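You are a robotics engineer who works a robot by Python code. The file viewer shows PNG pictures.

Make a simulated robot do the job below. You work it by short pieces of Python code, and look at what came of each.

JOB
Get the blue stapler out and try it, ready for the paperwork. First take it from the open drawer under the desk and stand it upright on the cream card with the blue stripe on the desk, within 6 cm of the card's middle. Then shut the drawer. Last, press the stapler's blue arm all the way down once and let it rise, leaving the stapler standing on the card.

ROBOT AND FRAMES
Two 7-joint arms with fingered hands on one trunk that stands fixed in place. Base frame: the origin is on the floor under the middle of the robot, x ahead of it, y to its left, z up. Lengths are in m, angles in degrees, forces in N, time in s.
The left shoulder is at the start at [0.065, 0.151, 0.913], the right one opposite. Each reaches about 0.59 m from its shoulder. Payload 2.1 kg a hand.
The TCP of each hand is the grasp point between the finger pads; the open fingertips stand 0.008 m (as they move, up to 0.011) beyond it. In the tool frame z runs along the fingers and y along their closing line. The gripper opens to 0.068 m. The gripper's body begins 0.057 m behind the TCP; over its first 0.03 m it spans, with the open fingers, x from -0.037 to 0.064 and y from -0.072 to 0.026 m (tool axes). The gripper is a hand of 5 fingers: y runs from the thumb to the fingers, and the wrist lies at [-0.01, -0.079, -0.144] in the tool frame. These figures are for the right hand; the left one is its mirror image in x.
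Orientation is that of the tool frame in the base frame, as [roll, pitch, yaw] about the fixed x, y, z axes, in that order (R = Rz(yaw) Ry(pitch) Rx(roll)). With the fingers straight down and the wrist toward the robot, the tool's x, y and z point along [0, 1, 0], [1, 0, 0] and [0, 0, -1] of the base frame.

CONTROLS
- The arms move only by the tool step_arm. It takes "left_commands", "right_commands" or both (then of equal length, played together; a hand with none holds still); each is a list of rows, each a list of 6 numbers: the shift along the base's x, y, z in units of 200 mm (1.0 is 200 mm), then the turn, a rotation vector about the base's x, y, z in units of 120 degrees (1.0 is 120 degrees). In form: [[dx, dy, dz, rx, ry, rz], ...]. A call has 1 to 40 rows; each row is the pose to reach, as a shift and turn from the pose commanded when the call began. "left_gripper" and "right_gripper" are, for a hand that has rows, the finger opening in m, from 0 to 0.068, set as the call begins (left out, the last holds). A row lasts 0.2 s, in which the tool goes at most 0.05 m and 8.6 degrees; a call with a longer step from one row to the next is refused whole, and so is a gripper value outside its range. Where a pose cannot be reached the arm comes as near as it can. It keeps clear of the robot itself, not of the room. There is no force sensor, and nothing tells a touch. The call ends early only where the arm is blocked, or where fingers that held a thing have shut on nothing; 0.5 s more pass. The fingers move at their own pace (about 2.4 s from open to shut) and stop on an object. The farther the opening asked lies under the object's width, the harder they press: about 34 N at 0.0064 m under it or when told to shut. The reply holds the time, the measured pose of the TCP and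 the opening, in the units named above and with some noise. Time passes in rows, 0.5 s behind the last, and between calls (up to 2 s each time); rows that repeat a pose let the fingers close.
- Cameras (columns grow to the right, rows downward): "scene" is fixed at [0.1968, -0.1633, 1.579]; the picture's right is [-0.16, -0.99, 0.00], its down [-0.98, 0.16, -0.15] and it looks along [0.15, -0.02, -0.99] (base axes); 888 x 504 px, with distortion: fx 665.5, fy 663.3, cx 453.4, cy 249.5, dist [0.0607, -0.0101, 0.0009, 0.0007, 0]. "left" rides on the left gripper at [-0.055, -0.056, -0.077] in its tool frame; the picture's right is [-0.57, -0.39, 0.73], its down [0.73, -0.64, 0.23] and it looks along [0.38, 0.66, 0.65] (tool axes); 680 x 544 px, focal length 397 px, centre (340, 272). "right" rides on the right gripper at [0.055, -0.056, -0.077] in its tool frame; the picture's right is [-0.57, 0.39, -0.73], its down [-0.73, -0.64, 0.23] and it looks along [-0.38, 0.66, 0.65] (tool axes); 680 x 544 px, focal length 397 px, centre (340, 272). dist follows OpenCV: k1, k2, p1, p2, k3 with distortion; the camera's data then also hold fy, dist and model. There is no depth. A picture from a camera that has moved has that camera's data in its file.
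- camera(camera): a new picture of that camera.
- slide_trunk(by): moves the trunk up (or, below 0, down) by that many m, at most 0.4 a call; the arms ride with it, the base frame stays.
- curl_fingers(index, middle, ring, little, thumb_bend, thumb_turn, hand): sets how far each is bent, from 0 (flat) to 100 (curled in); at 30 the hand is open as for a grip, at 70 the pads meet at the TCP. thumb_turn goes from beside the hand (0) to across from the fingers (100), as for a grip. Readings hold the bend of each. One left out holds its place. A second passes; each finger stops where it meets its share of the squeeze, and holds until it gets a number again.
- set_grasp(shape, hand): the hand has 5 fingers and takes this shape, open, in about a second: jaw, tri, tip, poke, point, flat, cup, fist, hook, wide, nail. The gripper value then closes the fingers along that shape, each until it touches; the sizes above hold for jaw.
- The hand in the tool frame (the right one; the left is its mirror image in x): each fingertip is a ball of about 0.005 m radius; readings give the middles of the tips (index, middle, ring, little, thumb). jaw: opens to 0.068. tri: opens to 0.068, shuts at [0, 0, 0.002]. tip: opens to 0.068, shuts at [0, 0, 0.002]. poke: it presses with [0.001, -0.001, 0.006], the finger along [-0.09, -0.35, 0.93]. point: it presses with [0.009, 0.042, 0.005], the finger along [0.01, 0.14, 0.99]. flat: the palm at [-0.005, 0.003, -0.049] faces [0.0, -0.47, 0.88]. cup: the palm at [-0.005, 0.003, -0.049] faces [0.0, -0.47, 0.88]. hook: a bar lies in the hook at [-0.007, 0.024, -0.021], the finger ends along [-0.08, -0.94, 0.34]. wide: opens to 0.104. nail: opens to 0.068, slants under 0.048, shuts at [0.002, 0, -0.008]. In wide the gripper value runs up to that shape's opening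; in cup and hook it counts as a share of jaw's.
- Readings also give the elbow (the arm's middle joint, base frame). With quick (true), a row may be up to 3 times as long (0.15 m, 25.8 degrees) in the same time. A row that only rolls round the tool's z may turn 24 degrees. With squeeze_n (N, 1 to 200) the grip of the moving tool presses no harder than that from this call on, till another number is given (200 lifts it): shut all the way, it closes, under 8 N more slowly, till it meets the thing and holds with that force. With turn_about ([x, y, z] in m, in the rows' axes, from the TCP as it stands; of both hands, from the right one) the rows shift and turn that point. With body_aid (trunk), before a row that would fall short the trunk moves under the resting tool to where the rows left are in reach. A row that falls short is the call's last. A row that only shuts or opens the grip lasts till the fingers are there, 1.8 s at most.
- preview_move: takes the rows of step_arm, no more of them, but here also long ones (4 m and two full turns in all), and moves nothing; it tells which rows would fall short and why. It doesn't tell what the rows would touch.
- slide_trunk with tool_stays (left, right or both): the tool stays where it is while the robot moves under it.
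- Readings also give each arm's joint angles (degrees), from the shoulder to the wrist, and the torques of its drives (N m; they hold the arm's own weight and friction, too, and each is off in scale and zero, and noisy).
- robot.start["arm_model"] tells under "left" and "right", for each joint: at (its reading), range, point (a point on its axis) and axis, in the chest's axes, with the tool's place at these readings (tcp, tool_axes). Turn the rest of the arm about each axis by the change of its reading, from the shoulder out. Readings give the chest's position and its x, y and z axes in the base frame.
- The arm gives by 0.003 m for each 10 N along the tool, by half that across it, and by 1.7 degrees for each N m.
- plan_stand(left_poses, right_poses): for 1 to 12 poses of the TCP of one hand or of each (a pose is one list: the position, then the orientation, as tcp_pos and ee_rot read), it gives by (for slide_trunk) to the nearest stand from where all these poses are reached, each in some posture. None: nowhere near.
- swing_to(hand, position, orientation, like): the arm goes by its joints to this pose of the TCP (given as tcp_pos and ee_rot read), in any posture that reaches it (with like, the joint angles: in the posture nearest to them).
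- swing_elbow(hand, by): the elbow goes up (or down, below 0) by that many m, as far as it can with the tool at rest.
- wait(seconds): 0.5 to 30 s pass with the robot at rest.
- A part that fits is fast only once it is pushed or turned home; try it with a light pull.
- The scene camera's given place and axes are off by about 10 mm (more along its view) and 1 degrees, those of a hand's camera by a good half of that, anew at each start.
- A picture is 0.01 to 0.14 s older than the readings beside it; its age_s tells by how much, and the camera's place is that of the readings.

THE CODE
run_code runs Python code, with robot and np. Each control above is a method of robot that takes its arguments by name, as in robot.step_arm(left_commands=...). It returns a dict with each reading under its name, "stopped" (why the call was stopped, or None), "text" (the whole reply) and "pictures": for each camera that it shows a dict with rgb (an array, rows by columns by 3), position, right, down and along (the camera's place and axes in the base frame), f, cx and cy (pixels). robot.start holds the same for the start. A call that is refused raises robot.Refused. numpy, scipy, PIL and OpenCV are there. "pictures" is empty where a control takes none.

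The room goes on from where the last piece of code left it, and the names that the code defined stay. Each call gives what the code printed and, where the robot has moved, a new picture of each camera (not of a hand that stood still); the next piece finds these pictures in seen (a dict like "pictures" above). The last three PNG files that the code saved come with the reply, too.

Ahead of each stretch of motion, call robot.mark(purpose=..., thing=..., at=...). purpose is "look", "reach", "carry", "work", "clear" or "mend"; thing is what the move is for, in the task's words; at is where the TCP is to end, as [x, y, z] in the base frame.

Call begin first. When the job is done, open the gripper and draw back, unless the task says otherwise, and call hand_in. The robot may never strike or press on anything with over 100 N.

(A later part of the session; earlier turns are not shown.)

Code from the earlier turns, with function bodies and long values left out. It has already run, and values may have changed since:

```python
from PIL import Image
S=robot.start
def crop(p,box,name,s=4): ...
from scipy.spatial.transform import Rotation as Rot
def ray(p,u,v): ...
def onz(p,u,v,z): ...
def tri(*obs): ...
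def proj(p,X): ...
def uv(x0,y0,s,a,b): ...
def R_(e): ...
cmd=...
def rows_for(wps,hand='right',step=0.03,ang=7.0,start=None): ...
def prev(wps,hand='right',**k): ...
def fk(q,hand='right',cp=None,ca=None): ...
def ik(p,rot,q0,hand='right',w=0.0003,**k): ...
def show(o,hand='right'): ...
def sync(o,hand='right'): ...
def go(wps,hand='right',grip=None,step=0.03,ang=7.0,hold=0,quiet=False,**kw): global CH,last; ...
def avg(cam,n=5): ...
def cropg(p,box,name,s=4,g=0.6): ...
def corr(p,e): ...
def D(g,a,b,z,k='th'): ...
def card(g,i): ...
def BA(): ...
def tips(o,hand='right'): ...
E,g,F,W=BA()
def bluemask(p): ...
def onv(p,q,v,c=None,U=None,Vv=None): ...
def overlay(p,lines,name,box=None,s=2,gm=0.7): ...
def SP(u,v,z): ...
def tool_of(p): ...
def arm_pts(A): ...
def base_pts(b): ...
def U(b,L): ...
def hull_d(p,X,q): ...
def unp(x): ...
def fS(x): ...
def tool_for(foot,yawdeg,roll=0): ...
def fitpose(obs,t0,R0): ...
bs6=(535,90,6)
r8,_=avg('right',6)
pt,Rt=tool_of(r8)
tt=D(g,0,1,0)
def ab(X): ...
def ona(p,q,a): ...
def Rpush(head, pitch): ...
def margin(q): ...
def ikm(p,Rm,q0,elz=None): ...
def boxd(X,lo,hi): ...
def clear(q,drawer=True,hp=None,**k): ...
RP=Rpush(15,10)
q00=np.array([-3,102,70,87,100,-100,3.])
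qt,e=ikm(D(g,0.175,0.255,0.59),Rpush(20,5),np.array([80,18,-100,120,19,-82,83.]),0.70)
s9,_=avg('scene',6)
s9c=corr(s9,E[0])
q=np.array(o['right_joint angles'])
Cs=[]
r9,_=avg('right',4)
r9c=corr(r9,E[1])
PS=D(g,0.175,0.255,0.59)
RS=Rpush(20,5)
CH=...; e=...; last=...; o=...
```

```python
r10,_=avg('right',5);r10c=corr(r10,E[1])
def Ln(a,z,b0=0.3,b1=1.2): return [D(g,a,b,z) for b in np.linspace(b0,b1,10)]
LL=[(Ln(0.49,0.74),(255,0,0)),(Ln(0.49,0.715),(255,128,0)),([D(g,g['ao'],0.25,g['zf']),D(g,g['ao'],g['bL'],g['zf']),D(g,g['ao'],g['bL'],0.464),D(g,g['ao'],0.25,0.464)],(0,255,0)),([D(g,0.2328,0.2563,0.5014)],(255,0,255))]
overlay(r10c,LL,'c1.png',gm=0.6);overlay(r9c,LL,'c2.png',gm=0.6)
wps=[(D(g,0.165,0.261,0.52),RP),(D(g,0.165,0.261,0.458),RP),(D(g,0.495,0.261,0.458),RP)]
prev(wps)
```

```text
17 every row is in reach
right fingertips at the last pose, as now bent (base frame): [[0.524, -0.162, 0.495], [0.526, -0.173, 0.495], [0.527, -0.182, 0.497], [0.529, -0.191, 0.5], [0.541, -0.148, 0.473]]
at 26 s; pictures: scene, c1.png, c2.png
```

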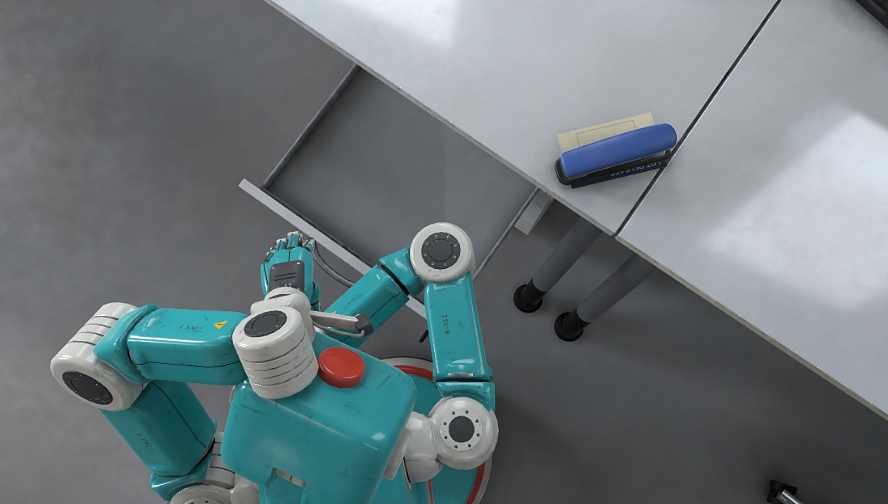

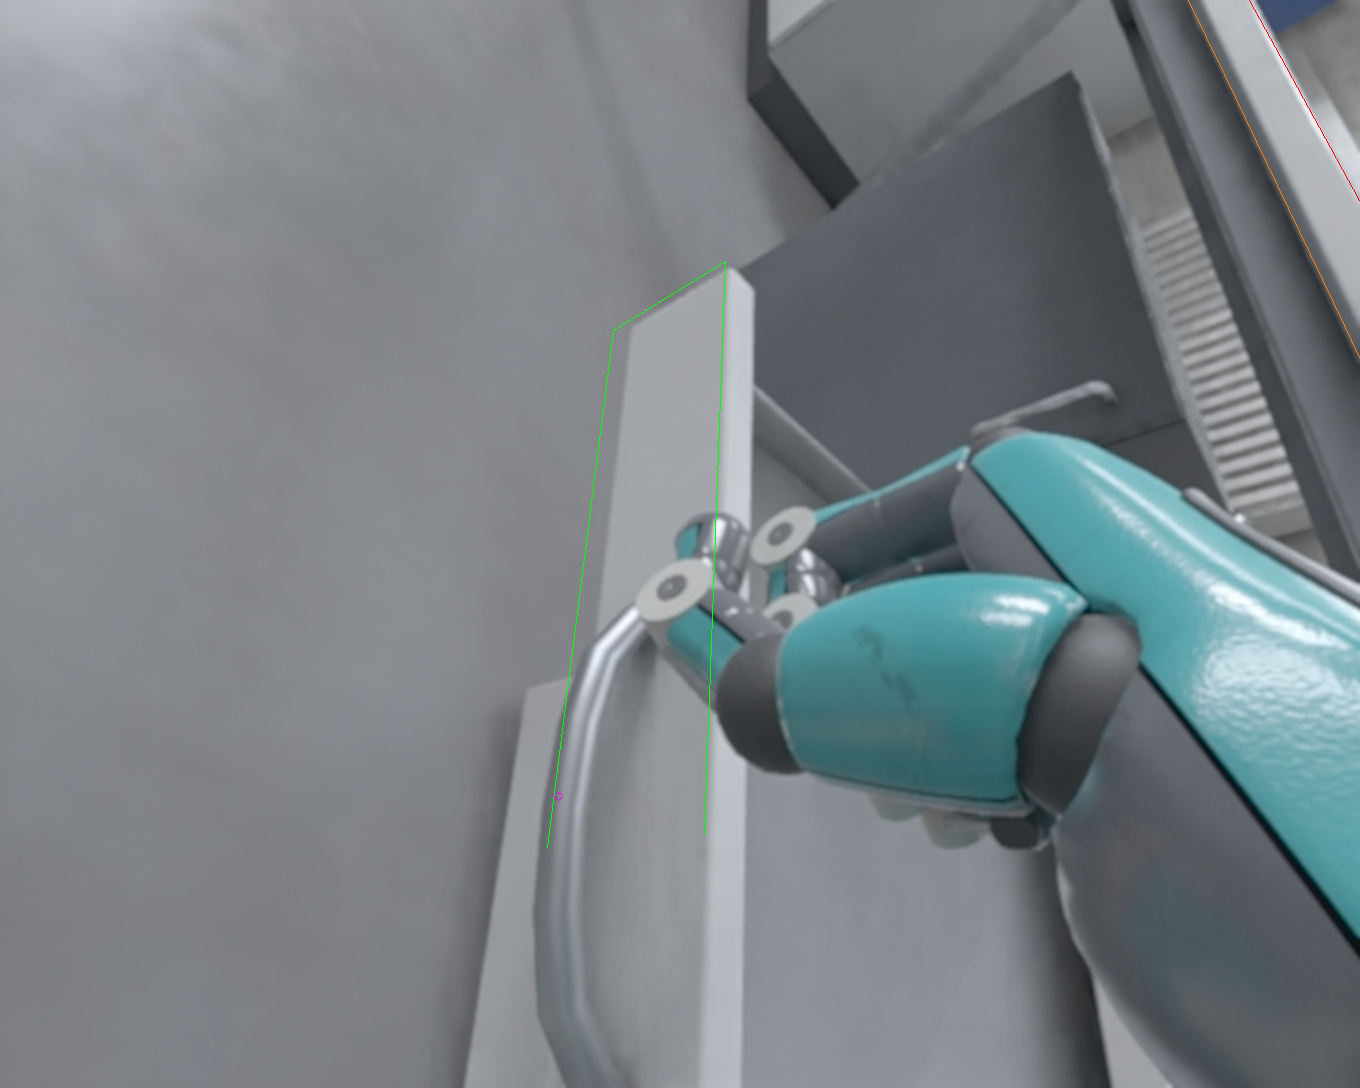

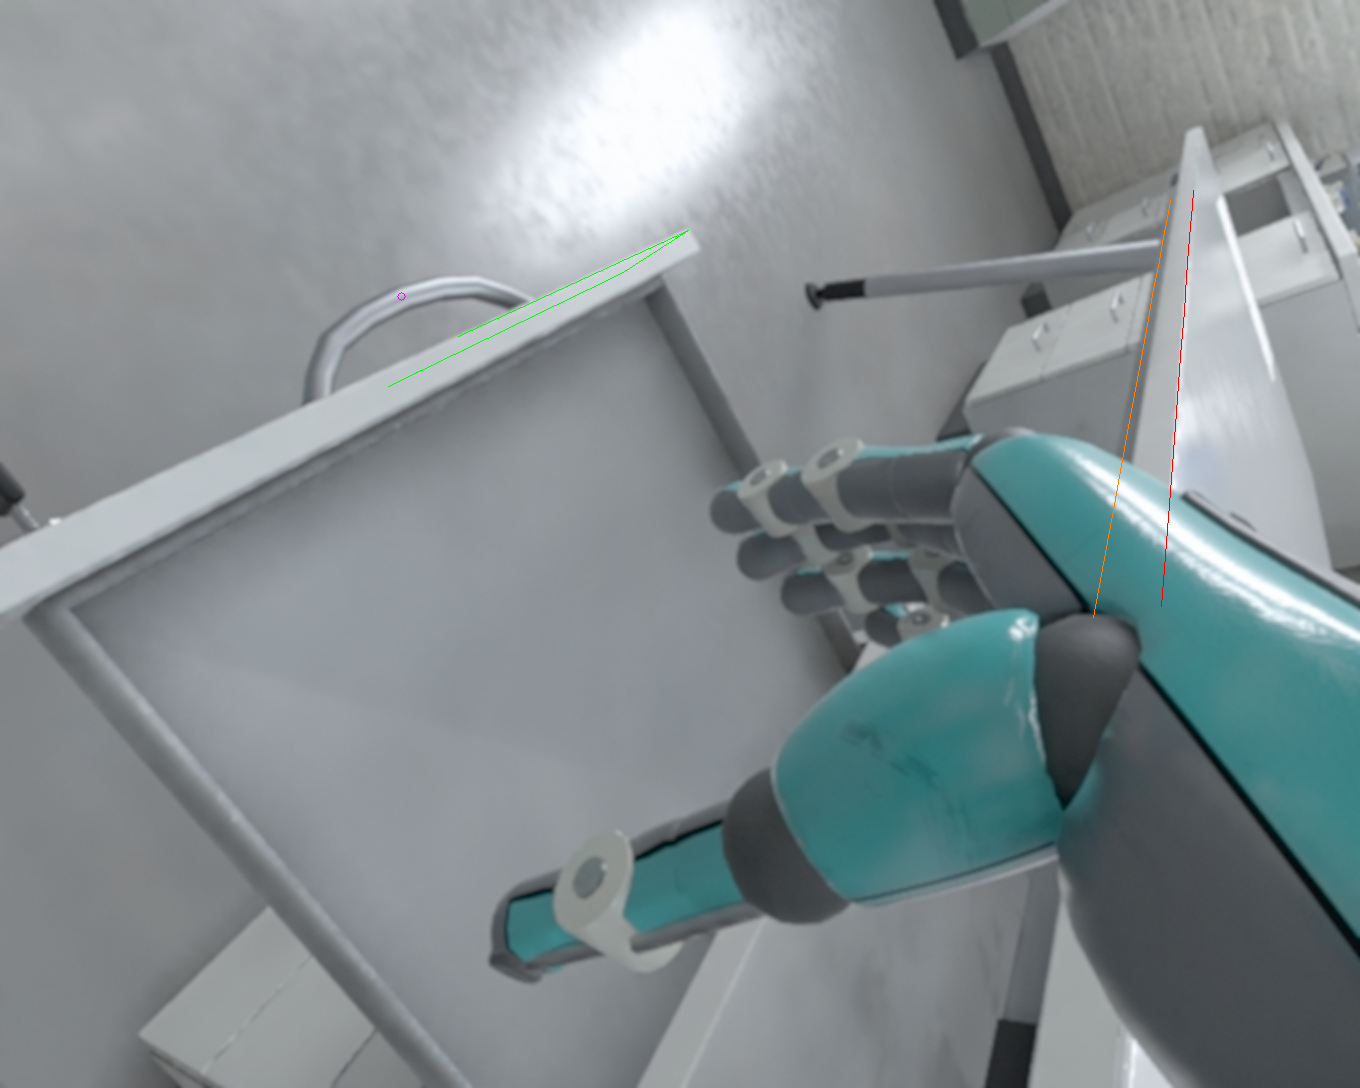

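```python
ZP_=0.458
robot.mark(purpose='reach',thing='drawer handle',at=D(g,0.175,0.261,ZP_).tolist())
o=go([(D(g,0.165,0.259,0.52),RP,0.025),(D(g,0.166,0.261,0.472),RP,0.025),(D(g,0.175,0.261,ZP_),RP)])
r11,_=avg('right',3)
if o['stopped'] is None:
    robot.mark(purpose='work',thing='drawer',at=D(g,0.492,0.261,ZP_).tolist())
    o=go([(D(g,0.20,0.261,ZP_),RP,0.009),(D(g,0.42,0.261,ZP_),RP,0.02),(D(g,0.45,0.261,ZP_),RP,0.01)]);print(ab(np.array(o['right_tcp_pos'])))
r12,_=avg('right',5);r12c=corr(r12,E[1]);l12,_=avg('left',5);l12c=corr(l12,E[2])
Image.fromarray(r11['rgb']).save('c1.png');cropg(l12,(340,0,680,272),'c2.png',3,0.7);cropg(r12,(0,0,680,544),'c3.png',2,0.7)
```

```text
rows 6 cmd [0.3081 0.0619 0.458 ]
stopped None
  t 28.0
  right_tcp_pos [0.3071, 0.0634, 0.4583]
  right_ee_rot [169.9, 0.0, 105.2]
  right_opening 0.0634
  right_bend [100.0, 100.0, 100.0, 100.0, 87.0, 84.0]
  right_fingertips [[0.0039, -0.0048, -0.0377], [-0.0066, -0.005, -0.0384], [-0.0159, -0.0066, -0.0413], [-0.0245, -0.0061, -0.0443], [0.0129, 0.0114, -0.0132]]
  right_joint angles [80.6, 6.4, -116.2, 113.4, 5.5, -91.2, 107.5]
  right_joint torques [4.14, -0.77, 2.04, 0.93, -0.26, -0.05, 0.04]
  right_elbow [0.2814, -0.1558, 0.6445]
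  chest position [0.0792, -0.0007, 0.7672]
  chest axes [[0.9414, 0.0, -0.3374], [0.0, 1.0, 0.0001], [0.3374, -0.0001, 0.9414]]
  trunk travel left (down, up) [-0.006, 0.898]
rows 17 cmd [ 0.5032 -0.1318  0.458 ]
stopped None
  t 31.8
  right_tcp_pos [0.5027, -0.1303, 0.4582]
  right_ee_rot [169.9, 0.0, 105.2]
  right_opening 0.0634
  right_bend [100.0, 100.0, 100.0, 100.0, 87.0, 84.0]
  right_fingertips [[0.0039, -0.0048, -0.0377], [-0.0066, -0.005, -0.0384], [-0.0159, -0.0066, -0.0413], [-0.0243, -0.0051, -0.0441], [0.0129, 0.0114, -0.0132]]
  right_joint angles [99.3, 36.9, -121.4, 80.7, 17.3, -24.9, 90.6]
  right_joint torques [7.47, 0.84, 2.22, -0.95, -0.22, -0.2, 0.01]
  right_elbow [0.2741, -0.2673, 0.7156]
  chest position [0.0795, 0.0002, 0.766]
  chest axes [[0.941, 0.0002, -0.3384], [0.0001, 1.0, 0.0008], [0.3384, -0.0008, 0.941]]
  trunk travel left (down, up) [-0.006, 0.898]
[0.4486 0.2617 0.4582]
at 32 s; pictures: scene, right, c1.png, c2.png, c3.png
```

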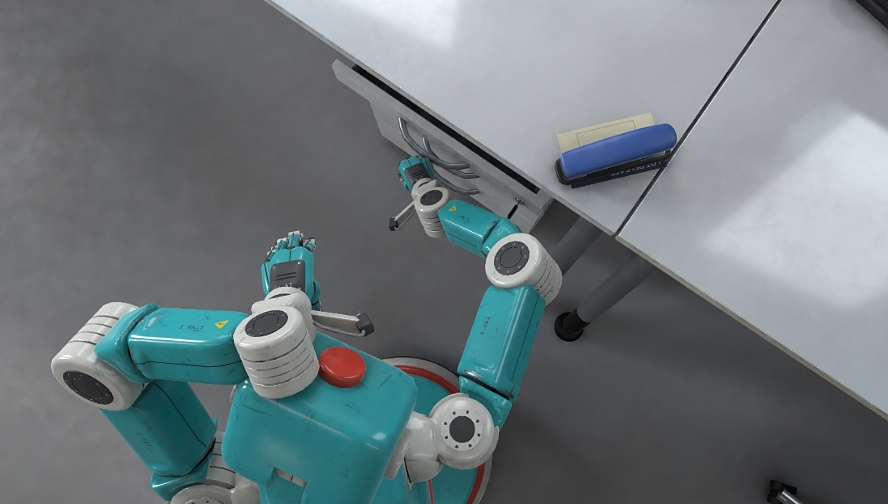

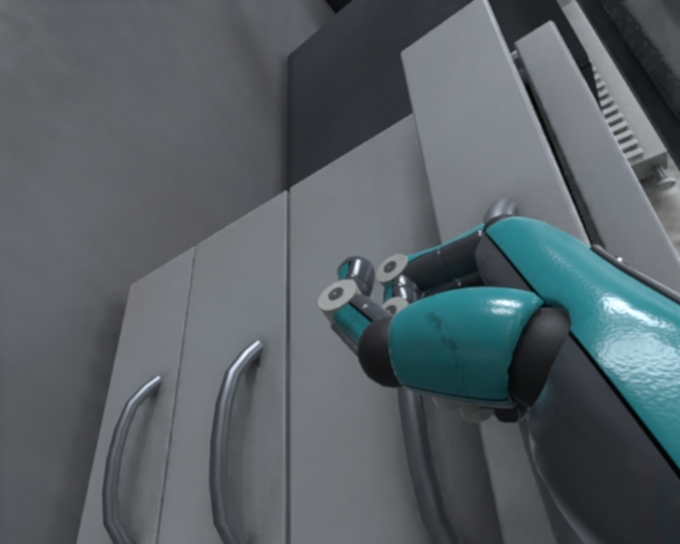

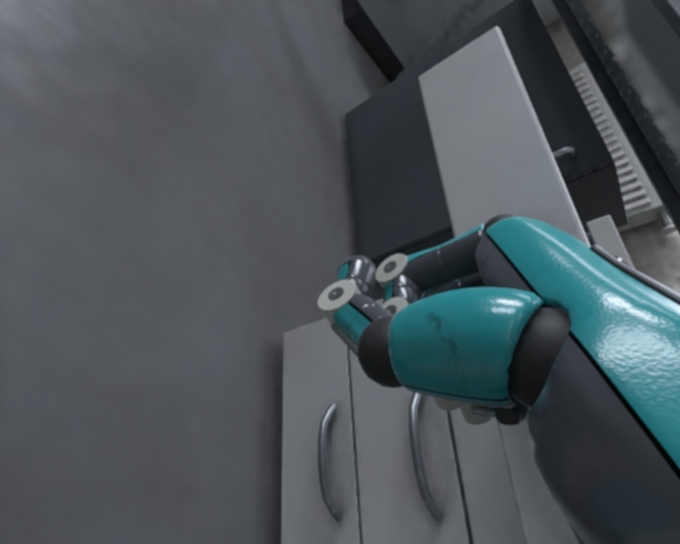

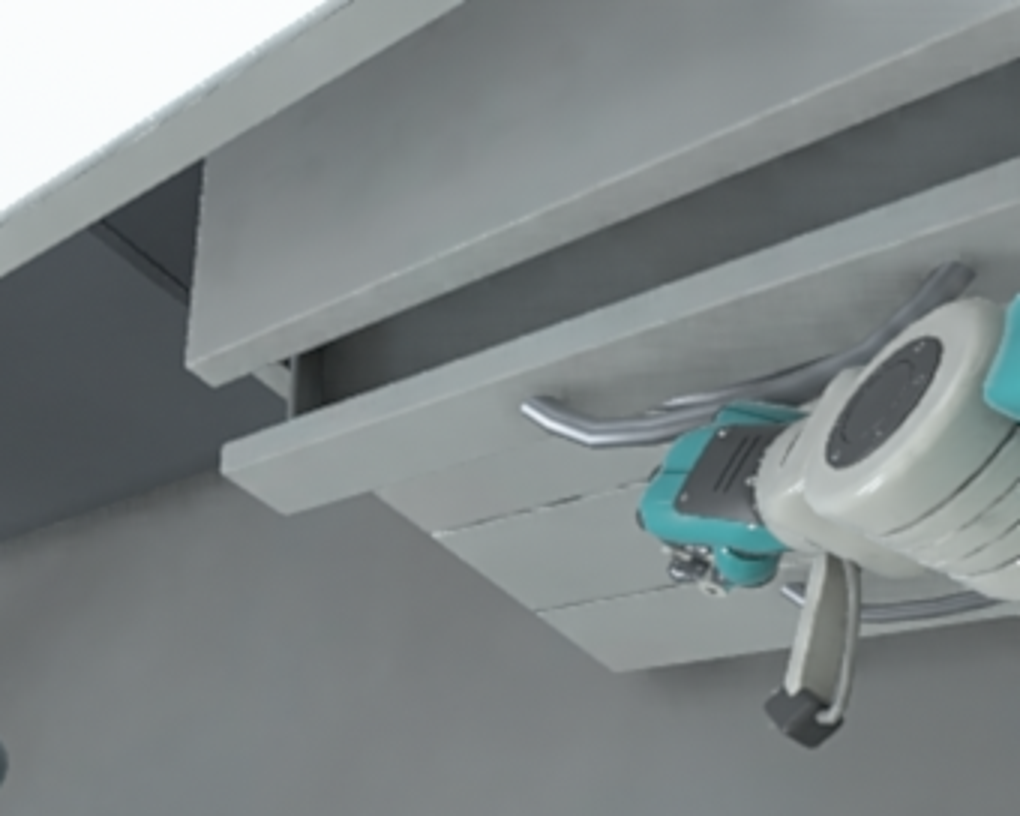

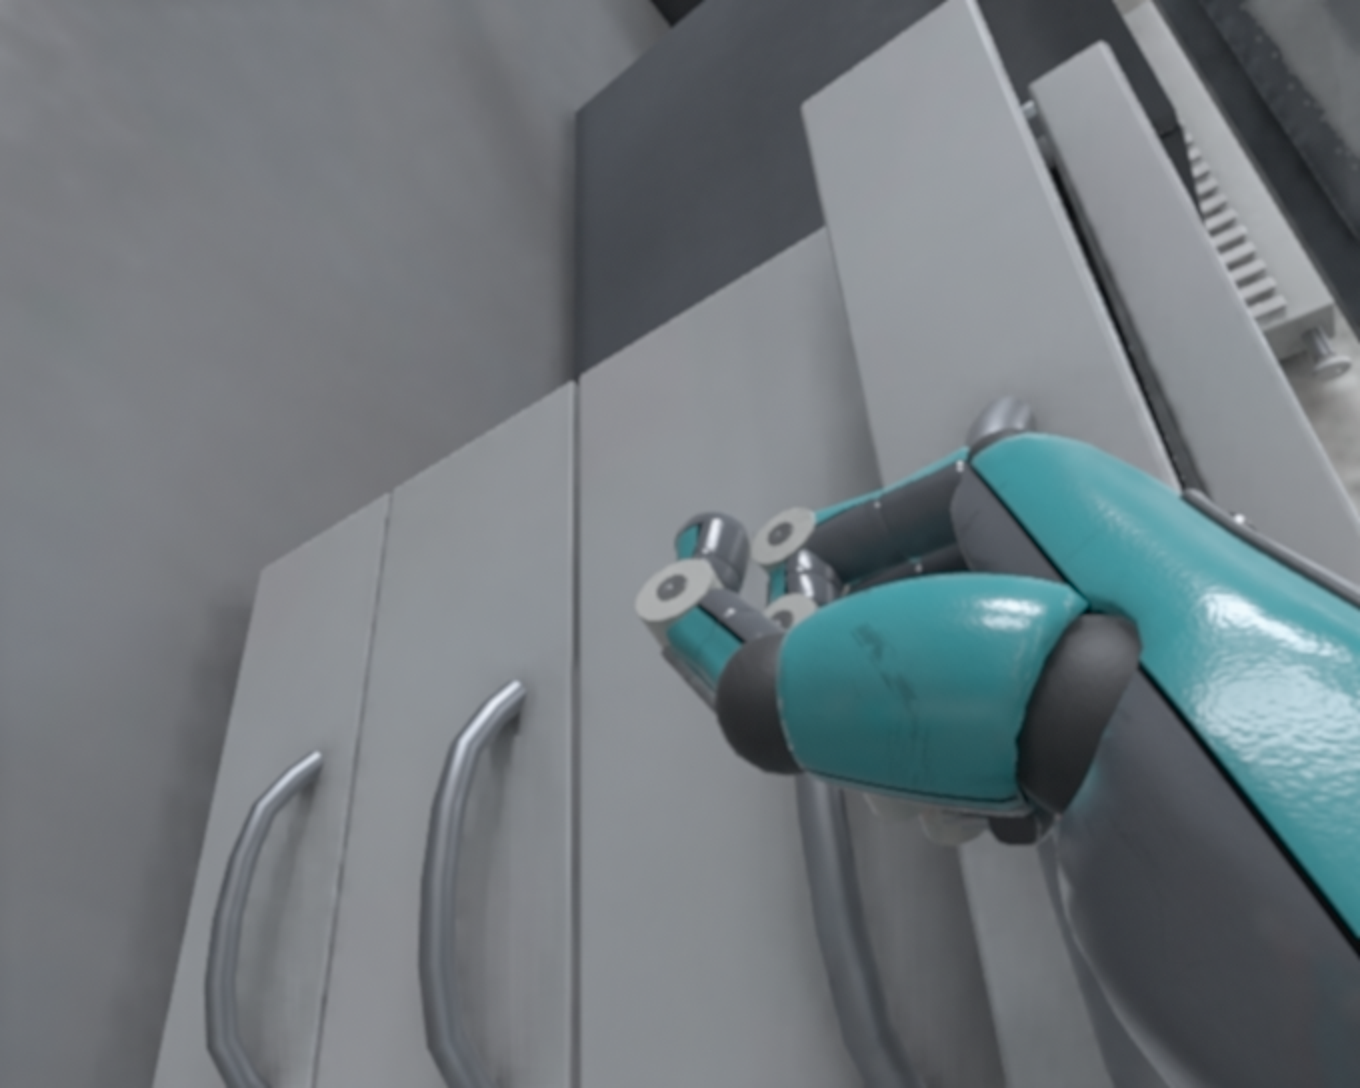

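```python
def onb(p,q,b):
    o_,d=ray(p,*q);return ab(o_+d*(b-o_@tt)/(d@tt))
bl=(340,0,3);br=(0,0,2)
for nm,ql,qr in [('front top',(222,472),(972,-2)),('front bottom',(287,516),(802,105)),('seam1',(436,535),(577,379)),('seam2',(535,611),(391,492)),('bottom',(615,672),(260,570)),('ped top',(188,367),(1103,41)),('ped top bottom',(214,388),(1030,86))]:
    X,e=tri((l12c,*uv(*bl,*ql)),(r12c,*uv(*br,*qr)))
    print(nm,ab(X),np.round(e[0],4),onb(l12c,uv(*bl,*ql),g['bL']),onb(r12c,uv(*br,*qr),g['bL']))
print(ab(tool_of(r12)[0]))
print('2nd handle',ona(r12c,uv(*br,830,880),0.537),'3rd',ona(r12c,uv(*br,440,900),0.537))
```

```text
front top [0.5176 0.4653 0.528 ] 0.0017 [0.5178 0.4681 0.5255] [0.5215 0.4681 0.5282]
front bottom [0.5152 0.4648 0.4737] 0.0004 [0.5174 0.4681 0.4694] [0.5178 0.4681 0.473 ]
seam1 [0.5599 0.4599 0.3307] 0.0002 [0.5681 0.4681 0.3157] [0.5666 0.4681 0.3239]
seam2 [0.5634 0.4643 0.1849] 0.0 [0.5671 0.4681 0.1765] [0.5667 0.4681 0.1794]
bottom [0.5622 0.464  0.0473] 0.0001 [0.5663 0.4681 0.0364] [0.5656 0.4681 0.039 ]
ped top [0.561  0.4697 0.556 ] 0.0005 [0.5588 0.4681 0.5581] [0.5603 0.4681 0.5559]
ped top bottom [0.5616 0.4709 0.5336] 0.0008 [0.5578 0.4681 0.5375] [0.5603 0.4681 0.5336]
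[0.448  0.261  0.4579]
2nd handle [0.537  0.2389 0.4345] 3rd [0.537  0.2477 0.2902]
at 32 s; pictures: none, as the robot has not moved
```

```python
wps=[(D(g,0.489,0.261,ZP_),RP,0.01),(D(g,0.5012,0.261,ZP_),RP,0.0045)]
pv=prev(wps)
if 'every row' in pv['text']:
    robot.mark(purpose='work',thing='drawer',at=wps[-1][0].tolist())
    o=go(wps)
    r13,_=avg('right',5);r13c=corr(r13,E[1]);l13,_=avg('left',5);l13c=corr(l13,E[2]);print(ab(tool_of(r13)[0]))
    cropg(l13,(340,0,680,272),'c2.png',3,0.7);cropg(r13,(0,0,680,544),'c3.png',2,0.7)
```

```text
7 every row is in reach
right fingertips at the last pose, as now bent (base frame): [[0.528, -0.167, 0.495], [0.53, -0.178, 0.495], [0.531, -0.187, 0.497], [0.533, -0.195, 0.5], [0.545, -0.153, 0.473]]
rows 7 cmd [ 0.5396 -0.1679  0.458 ]
stopped None
  t 33.6
  right_tcp_pos [0.5393, -0.1649, 0.4579]
  right_ee_rot [169.3, 0.8, 104.9]
  right_opening 0.0634
  right_bend [100.0, 100.0, 100.0, 100.0, 87.0, 84.0]
  right_fingertips [[0.0039, -0.0048, -0.0377], [-0.0066, -0.005, -0.0384], [-0.0159, -0.0066, -0.0413], [-0.0228, -0.0065, -0.0463], [0.0129, 0.0114, -0.0132]]
  right_joint angles [100.5, 30.8, -128.8, 60.1, 27.9, -8.5, 85.9]
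  right_joint torques [11.25, 3.64, 2.44, -6.02, -0.33, -1.39, -0.06]
  right_elbow [0.2846, -0.2463, 0.7157]
  chest position [0.0782, 0.0001, 0.7662]
  chest axes [[0.9417, 0.0001, -0.3364], [-0.0003, 1.0, -0.0004], [0.3364, 0.0005, 0.9417]]
  trunk travel left (down, up) [-0.006, 0.898]
[0.4984 0.2623 0.4604]
at 34 s; pictures: scene, right, c2.png, c3.png
```

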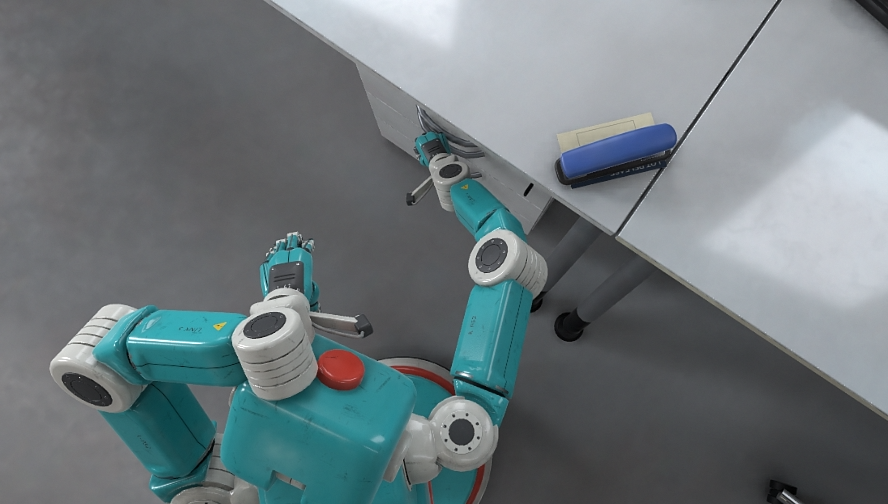

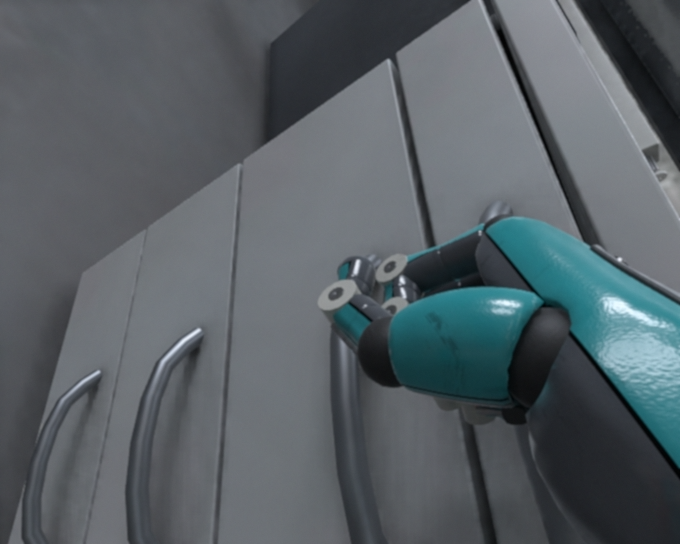

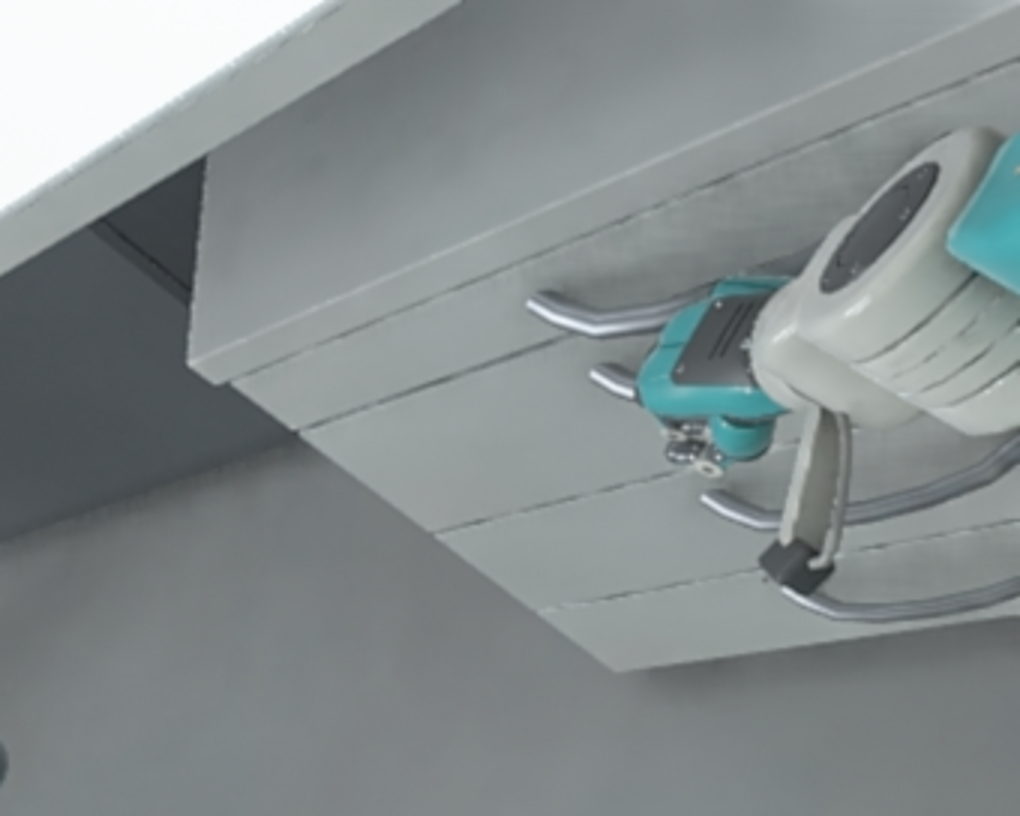

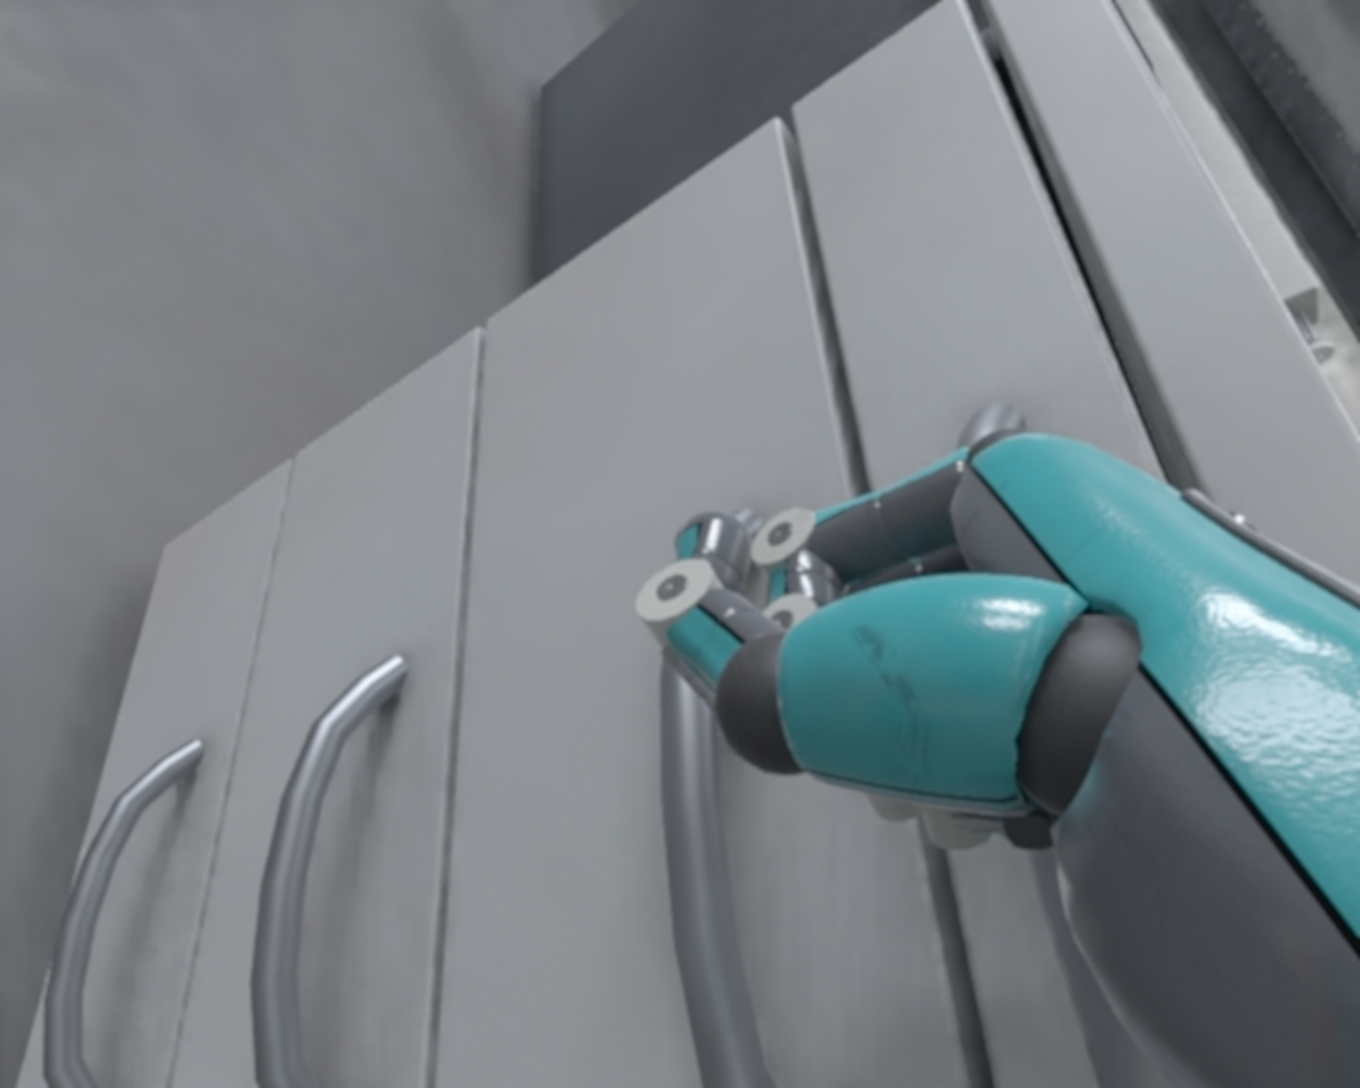

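```python
r8c=corr(r8,E[1])
t,R,c=fitpose([(s9c,U(bs6,[(152,410),(165,378),(300,322),(450,272),(600,234),(780,197),(830,222),(853,285),(828,345),(620,405),(400,470),(205,530)]),U(bs6,[(118,450),(135,412),(145,542),(185,571),(440,505),(790,418),(818,385)]),uv(*bs6,779,388)),
 (r8c,np.array([(123,212),(195,291),(322,412),(440,515),(457,521),(492,460),(420,338),(300,208),(222,137),(170,149)],float),np.array([(98,222),(108,197),(118,261),(280,418)],float),None)],np.array([0.405,-0.40,0.74]),Rot.from_euler('z',-86,degrees=True))
print(t,R.as_euler('xyz',degrees=True),c);ST,SR=t,R
pt,Rt=tool_of(r12)
def tool_onx(q,x):
    o_,d=ray(r12c,*uv(0,0,2,*q));o_=Rt.inv().apply(o_-pt);d=Rt.inv().apply(d);return o_+d*(x-o_[0])/d[0]
print('PIP',tool_onx((780,534),0.011),'DIP',tool_onx((785,620),0.010),'MCP',tool_onx((1000,470),0.008),'thumb IP',tool_onx((671,587),0.018))
su=SR.apply([1,0,0]);su[2]=0;NP=ST+0.048*su;NP[2]=0.74+0.065;print(NP)
for head,pitch in [(-45,0),(-45,12),(-65,12),(-86,12),(-20,12)]:
    Rr=Rpush(head,pitch);cpt=Rr.apply([-0.003,0,-0.018]);tp=NP-cpt
    wps=[(D(g,0.44,0.25,0.48),RP),(D(g,0.40,0.15,0.64),Rpush(5,8)),(D(g,0.41,0.04,0.79),Rpush(head/2,8)),(D(g,0.49,0,0.825),Rpush(head*.8,pitch)),(tp+[0,0,0.015],Rr),(tp-[0,0,0.035],Rr)]
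    rows,_,_=rows_for(wps,step=0.04);print(head,pitch,len(rows),robot.preview_move(right_commands=rows)['text'].split('\n')[0][:400])
    for cp,ca in [CH,(S['chest position'],S['chest axes'])]:
      q=np.array(last['right_joint angles'])
      for w in wps:
        q,e1,e2=ik(np.array(w[0]),w[1],q,cp=cp,ca=ca);pts=fk(q,cp=cp,ca=ca)[2]
        if w[0][2]>0.7:print('  ',q.round(0),round(e1,4),'elb',ab(pts[3]).round(3),'wr',ab(pts[5]).round(3))
```

```text
[ 0.4052 -0.4013  0.7358] [ -0.9739   0.0472 -85.0165] 20.016473670528452
PIP [ 0.011   0.0134 -0.0234] DIP [ 0.01  -0.004 -0.03 ] MCP [ 0.008   0.0185 -0.052 ] thumb IP [ 0.018  -0.0031 -0.0173]
[ 0.4093 -0.4491  0.805 ]
-45 0 21 every row is in reach
   [ 161.   83.  -90.  130.   85. -107.   62.] 0.0 elb [ 0.345 -0.169  0.801] wr [ 0.323 -0.006  0.921]
   [ 161.   75.  -94.   96.   76. -112.   45.] 0.0 elb [ 0.352 -0.149  0.823] wr [ 0.413 -0.022  0.969]
   [150.  63. -99.  51.  69. -90.  25.] 0.0001 elb [ 0.368 -0.101  0.838] wr [ 0.528 -0.037  0.946]
   [ 145.   72. -101.   65.   69.  -85.   34.] 0.0 elb [ 0.367 -0.127  0.81 ] wr [ 0.528 -0.037  0.896]
   [ 87.  94. -73. 144.  49. -79.  77.] 0.0 elb [ 0.315 -0.209  0.917] wr [ 0.323 -0.007  0.921]
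   [ 94.  89. -67. 114.  64. -85.  59.] 0.0 elb [ 0.325 -0.198  0.919] wr [ 0.413 -0.022  0.969]
   [ 94.  72. -69.  67.  59. -72.  40.] 0.0 elb [ 0.357 -0.141  0.91 ] wr [ 0.528 -0.037  0.946]
   [ 86.  73. -72.  68.  59. -63.  45.] 0.0 elb [ 0.355 -0.144  0.896] wr [ 0.528 -0.037  0.896]
-45 12 21 every row is in reach
   [ 161.   83.  -90.  130.   85. -107.   62.] 0.0 elb [ 0.345 -0.169  0.801] wr [ 0.323 -0.006  0.921]
   [ 161.   82.  -92.  109.   69. -107.   49.] 0.0 elb [ 0.347 -0.164  0.805] wr [ 0.385 -0.026  0.949]
   [151.  73. -99.  71.  60. -84.  35.] 0.0 elb [ 0.362 -0.133  0.817] wr [ 0.503 -0.037  0.927]
   [ 146.   80. -102.   81.   59.  -78.   43.] 0.0 elb [ 0.358 -0.152  0.793] wr [ 0.503 -0.037  0.877]
   [ 87.  94. -73. 144.  49. -79.  77.] 0.0 elb [ 0.315 -0.209  0.917] wr [ 0.323 -0.007  0.921]
   [ 91.  95. -69. 125.  51. -78.  69.] 0.0 elb [ 0.312 -0.213  0.92 ] wr [ 0.385 -0.026  0.949]
   [ 89.  79. -71.  81.  49. -64.  54.] 0.0 elb [ 0.346 -0.164  0.907] wr [ 0.503 -0.037  0.927]
   [ 82.  78. -75.  80.  45. -55.  62.] 0.0 elb [ 0.346 -0.164  0.896] wr [ 0.503 -0.037  0.877]
-65 12 22 every row is in reach
   [ 162.   79.  -93.  131.   83. -112.   73.] 0.0 elb [ 0.349 -0.159  0.813] wr [0.316 0.009 0.921]
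   [ 163.   76.  -99.  109.   64. -115.   64.] 0.0 elb [ 0.351 -0.151  0.821] wr [0.382 0.004 0.949]
   [ 152.   66. -106.   68.   53.  -92.   55.] 0.0 elb [ 0.367 -0.112  0.831] wr [ 0.507 -0.001  0.927]
   [ 147.   73. -109.   79.   52.  -88.   63.] 0.0 elb [ 0.366 -0.13   0.808] wr [ 0.507 -0.001  0.877]
   [ 89.  88. -74. 144.  47. -91.  87.] 0.0 elb [ 0.328 -0.193  0.912] wr [0.316 0.009 0.921]
   [ 92.  87. -70. 124.  46. -96.  83.] 0.0 elb [ 0.331 -0.19   0.915] wr [0.382 0.004 0.949]
   [ 92.  71. -73.  77.  39. -80.  71.] 0.0 elb [ 0.358 -0.137  0.905] wr [ 0.507 -0.001  0.927]
   [ 85.  71. -76.  76.  37. -72.  79.] 0.0 elb [ 0.357 -0.137  0.891] wr [ 0.507 -0.001  0.877]
-86 12 24 right hand would fall short: row 14, 15, 16, 17, 18, 19, 20 (row 14: joint 1, 6 at its end (1 is at the shoulder); short by 0.005 m and 1.0 degrees; another posture of the arm reaches the last pose; with body_aid the robot looks for a place from which the rows are in reach)
   [ 170.   74. -105.  130.   83. -115.   84.] 0.0027 elb [ 0.348 -0.151  0.83 ] wr [0.314 0.027 0.92 ]
   [ 170.   68. -115.  102.   64. -115.   78.] 0.0175 elb [ 0.351 -0.134  0.846] wr [0.402 0.035 0.945]
   [ 153.   54. -121.   55.   58.  -97.   71.] 0.0 elb [ 0.368 -0.074  0.854] wr [0.524 0.033 0.927]
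   [ 150.   61. -123.   67.   56.  -96.   81.] 0.0 elb [ 0.372 -0.094  0.832] wr [0.524 0.033 0.877]
   [  90.   82.  -74.  143.   47. -102.   97.] 0.0 elb [ 0.341 -0.174  0.908] wr [0.312 0.027 0.921]
   [  95.   78.  -72.  119.   44. -112.   95.] 0.0 elb [ 0.348 -0.161  0.912] wr [0.388 0.035 0.949]
   [ 96.  60. -77.  63.  35. -93.  84.] 0.0 elb [ 0.369 -0.097  0.907] wr [0.524 0.033 0.927]
   [ 89.  60. -78.  62.  35. -87.  90.] 0.0 elb [ 0.368 -0.096  0.888] wr [0.524 0.033 0.877]
-20 12 21 every row is in reach
   [ 159.   87.  -88.  128.   89. -100.   48.] 0.0 elb [ 0.34  -0.178  0.789] wr [ 0.335 -0.024  0.921]
   [160.  86. -88. 105.  80. -98.  28.] 0.0 elb [ 0.341 -0.175  0.792] wr [ 0.401 -0.06   0.949]
   [149.  75. -93.  63.  78. -77.   4.] 0.0 elb [ 0.36  -0.141  0.811] wr [ 0.516 -0.08   0.927]
   [144.  84. -97.  74.  78. -69.   9.] 0.0 elb [ 0.353 -0.161  0.787] wr [ 0.516 -0.08   0.877]
   [ 85.  99. -72. 141.  54. -64.  62.] 0.0 elb [ 0.3   -0.224  0.923] wr [ 0.335 -0.024  0.921]
   [ 88. 102. -69. 121.  65. -57.  44.] 0.0 elb [ 0.292 -0.231  0.926] wr [ 0.401 -0.06   0.949]
   [ 87.  83. -70.  75.  75. -48.  15.] 0.0 elb [ 0.339 -0.178  0.909] wr [ 0.516 -0.08   0.927]
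   [ 80.  82. -74.  74.  74. -36.  19.] 0.0 elb [ 0.339 -0.177  0.899] wr [ 0.516 -0.08   0.877]
at 34 s; pictures: scene
```

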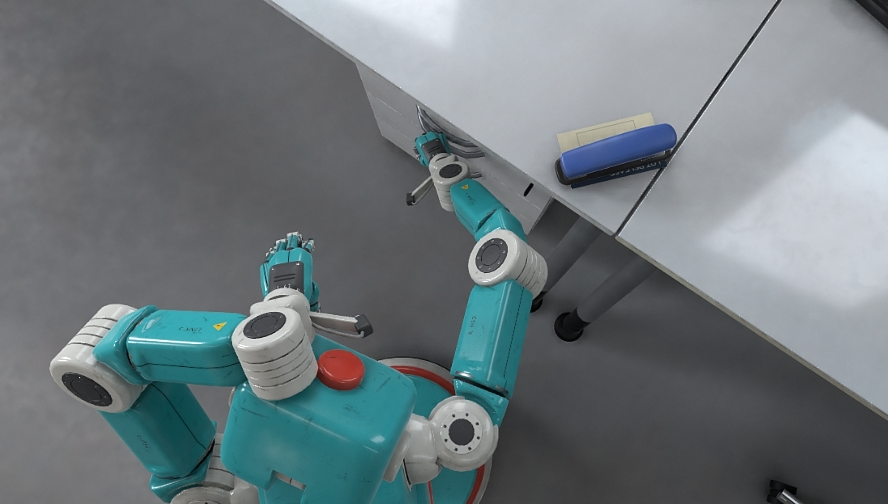

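```python
pc=D(g,0.405,0.20,0.56)
robot.mark(purpose='clear',thing='drawer',at=pc.tolist())
o=go([(D(g,0.47,0.258,0.462),RP,0.016),(D(g,0.435,0.242,0.49),RP),(pc,Rpush(10,10))])
robot.mark(purpose='reach',thing="stapler's blue arm",at=[0.40,-0.44,0.80])
o=robot.curl_fingers(thumb_turn=0,thumb_bend=20,hand='right');show(o);last=o
l14,_=avg('left',4);cropg(l14,(340,0,680,272),'c2.png',3,0.7)
```

```text
rows 7 cmd [ 0.4283 -0.1434  0.56  ]
stopped None
  t 35.4
  right_tcp_pos [0.427, -0.1446, 0.5609]
  right_ee_rot [170.1, -0.1, 100.0]
  right_opening 0.0634
  right_bend [100.0, 100.0, 100.0, 100.0, 87.0, 84.0]
  right_fingertips [[0.0039, -0.0048, -0.0377], [-0.0066, -0.005, -0.0384], [-0.0159, -0.0066, -0.0413], [-0.0247, -0.0063, -0.0441], [0.0129, 0.0114, -0.0132]]
  right_joint angles [121.5, 58.9, -124.3, 124.2, 28.8, -49.3, 84.9]
  right_joint torques [4.31, -1.51, 2.22, -0.34, -0.09, 0.09, 0.02]
  right_elbow [0.2224, -0.3256, 0.7762]
  chest position [0.0784, -0.0016, 0.7669]
  chest axes [[0.9414, 0.0005, -0.3372], [0.0, 1.0, 0.0013], [0.3372, -0.0012, 0.9414]]
  trunk travel left (down, up) [-0.006, 0.898]
stopped None
  t 36.7
  right_tcp_pos [0.4274, -0.1444, 0.5604]
  right_ee_rot [170.1, -0.1, 100.0]
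  right_opening 0.0493
  right_bend [100.0, 100.0, 100.0, 100.0, 27.0, 36.0]
  right_fingertips [[0.0039, -0.0048, -0.0377], [-0.0066, -0.005, -0.0384], [-0.0159, -0.0066, -0.0413], [-0.0247, -0.0063, -0.0441], [0.0564, -0.0383, -0.0254]]
  right_joint angles [121.4, 58.8, -124.3, 124.0, 28.9, -49.2, 84.9]
  right_joint torques [4.74, -0.93, 2.31, -0.05, -0.17, 0.04, 0.07]
  right_elbow [0.2262, -0.3234, 0.775]
  chest position [0.0786, -0.0016, 0.7668]
  chest axes [[0.9413, 0.0004, -0.3375], [0.0, 1.0, 0.0013], [0.3375, -0.0012, 0.9413]]
  trunk travel left (down, up) [-0.006, 0.898]
at 37 s; pictures: scene, right, c2.png
```

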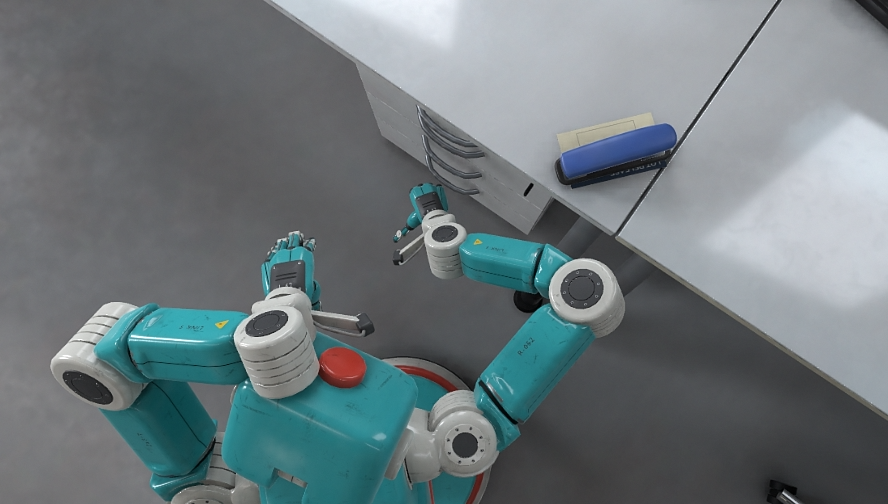

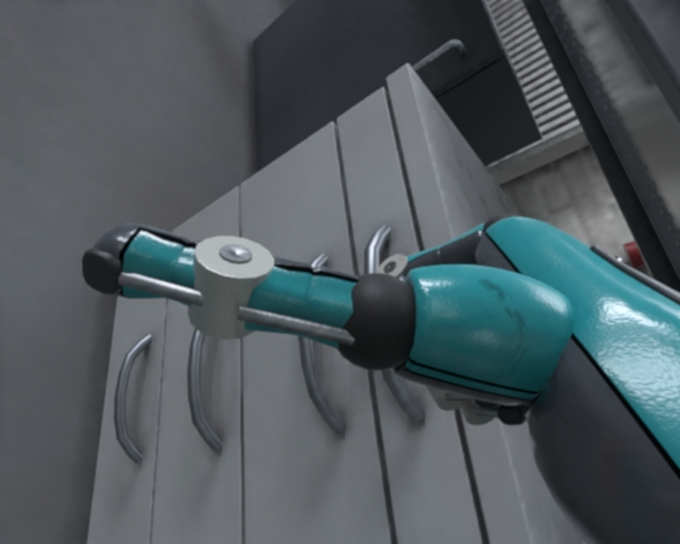

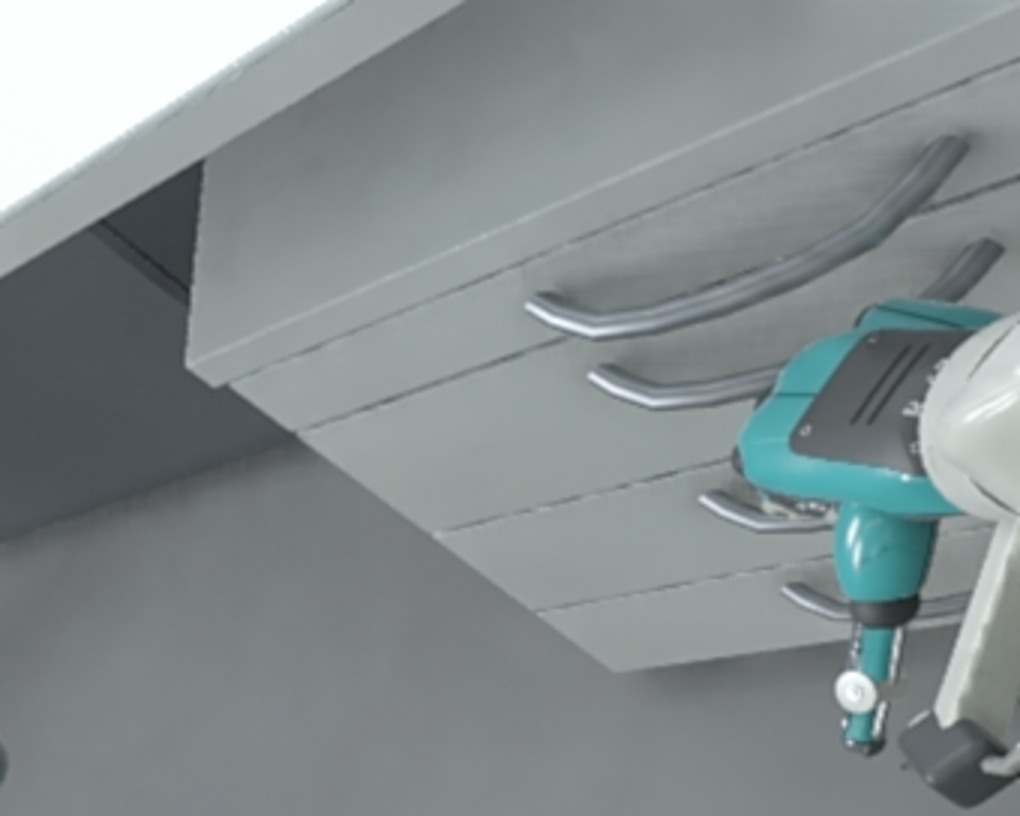

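```python
r15,_=avg('right',2);Image.fromarray(r15['rgb']).save('c1.png')
RK=Rpush(-15,11)*Rot.from_euler('y',4,degrees=True)
KN=np.array([-0.001,0.0134,-0.0234]) # middle between the index and middle knuckles
sv=np.array([-su[1],su[0],0]);SC=ST+[-0.001,0.001,0];SC[2]=0.74
NP=SC+0.047*su+[0,0,0.065]
TC=NP+[0,0,0.0055]-RK.apply(KN);print(TC)
wps=[(D(g,0.395,0.13,0.67),Rpush(3,10)),(D(g,0.42,0.04,0.785),Rpush(-6,10)),(D(g,0.49,0.005,0.822),Rpush(-12,11)),(TC+[-0.025,0.012,0.032],RK),(TC+[0,0,0.014],RK,0.016)]
prev(wps,step=0.035)
q=np.array(last['right_joint angles']);rows,_,_=rows_for(wps,step=0.035)
HP=np.array([[x,y,z] for x in(-.038,.018) for y in(-.034,.027) for z in(-.085,-.015)]+[[.064,-.06,-.07],[.06,-.04,-.02]])
for r_ in rows:
    t=cmd['right'][0]+np.array(r_[:3])*.2;R=Rot.from_rotvec(np.radians(np.array(r_[3:])*120))*cmd['right'][1]
    q,e1,e2=ik(t,R,q);print(q.round(0),round(e1,4),clear(q,False,HP)[2].round(3))
```

```text
[ 0.4005 -0.4423  0.7851]
18 every row is in reach
right fingertips at the last pose, as now bent (base frame): [[0.39, -0.438, 0.836], [0.386, -0.448, 0.835], [0.383, -0.457, 0.837], [0.38, -0.466, 0.839], [0.373, -0.378, 0.82]]
[ 127.   64. -124.  129.   35.  -52.   81.] 0.0 [0.061 0.065 0.127 0.188 0.127 0.179 0.24 ]
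[ 134.   70. -123.  135.   42.  -57.   75.] 0.0 [0.053 0.073 0.152 0.215 0.143 0.199 0.222]
[ 140.   76. -120.  139.   51.  -62.   70.] 0.0 [0.055 0.077 0.18  0.243 0.162 0.219 0.208]
[ 146.   81. -116.  142.   60.  -68.   65.] 0.0 [0.055 0.083 0.209 0.272 0.183 0.241 0.198]
[ 151.   85. -112.  141.   68.  -73.   59.] 0.0 [0.045 0.085 0.233 0.294 0.198 0.256 0.187]
[ 155.   89. -108.  140.   75.  -78.   53.] 0.0 [0.04  0.091 0.258 0.317 0.214 0.272 0.177]
[ 159.   90. -104.  137.   81.  -84.   49.] 0.0 [0.04  0.101 0.284 0.341 0.232 0.288 0.171]
[ 163.   91. -100.  133.   85.  -89.   45.] 0.0 [0.052 0.107 0.307 0.365 0.251 0.306 0.169]
[166.  90. -97. 128.  88. -95.  41.] 0.0 [0.07  0.108 0.331 0.39  0.27  0.326 0.172]
[167.  90. -97. 120.  87. -96.  36.] 0.0 [0.077 0.108 0.34  0.398 0.275 0.328 0.188]
[167.  88. -97. 112.  85. -96.  31.] 0.0 [0.084 0.108 0.351 0.407 0.283 0.331 0.206]
[167.  86. -97. 103.  83. -95.  25.] 0.0 [0.091 0.108 0.364 0.417 0.294 0.337 0.226]
[166.  86. -98.  95.  82. -92.  18.] 0.0 [0.088 0.105 0.369 0.419 0.29  0.331 0.256]
[165.  84. -98.  84.  83. -89.  11.] 0.0 [0.085 0.101 0.373 0.423 0.288 0.328 0.27 ]
[163.  81. -99.  72.  84. -86.   3.] 0.0 [0.083 0.097 0.377 0.429 0.286 0.327 0.27 ]
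[ 161.   80. -100.   69.   85.  -83.    2.] 0.0 [0.077 0.095 0.37  0.423 0.279 0.32  0.27 ]
[ 159.   79. -101.   67.   86.  -81.    1.] 0.0 [0.071 0.091 0.363 0.416 0.272 0.312 0.27 ]
[ 157.   78. -102.   64.   87.  -78.   -1.] 0.0 [0.065 0.087 0.356 0.409 0.265 0.305 0.27 ]
at 37 s; pictures: scene, c1.png
```

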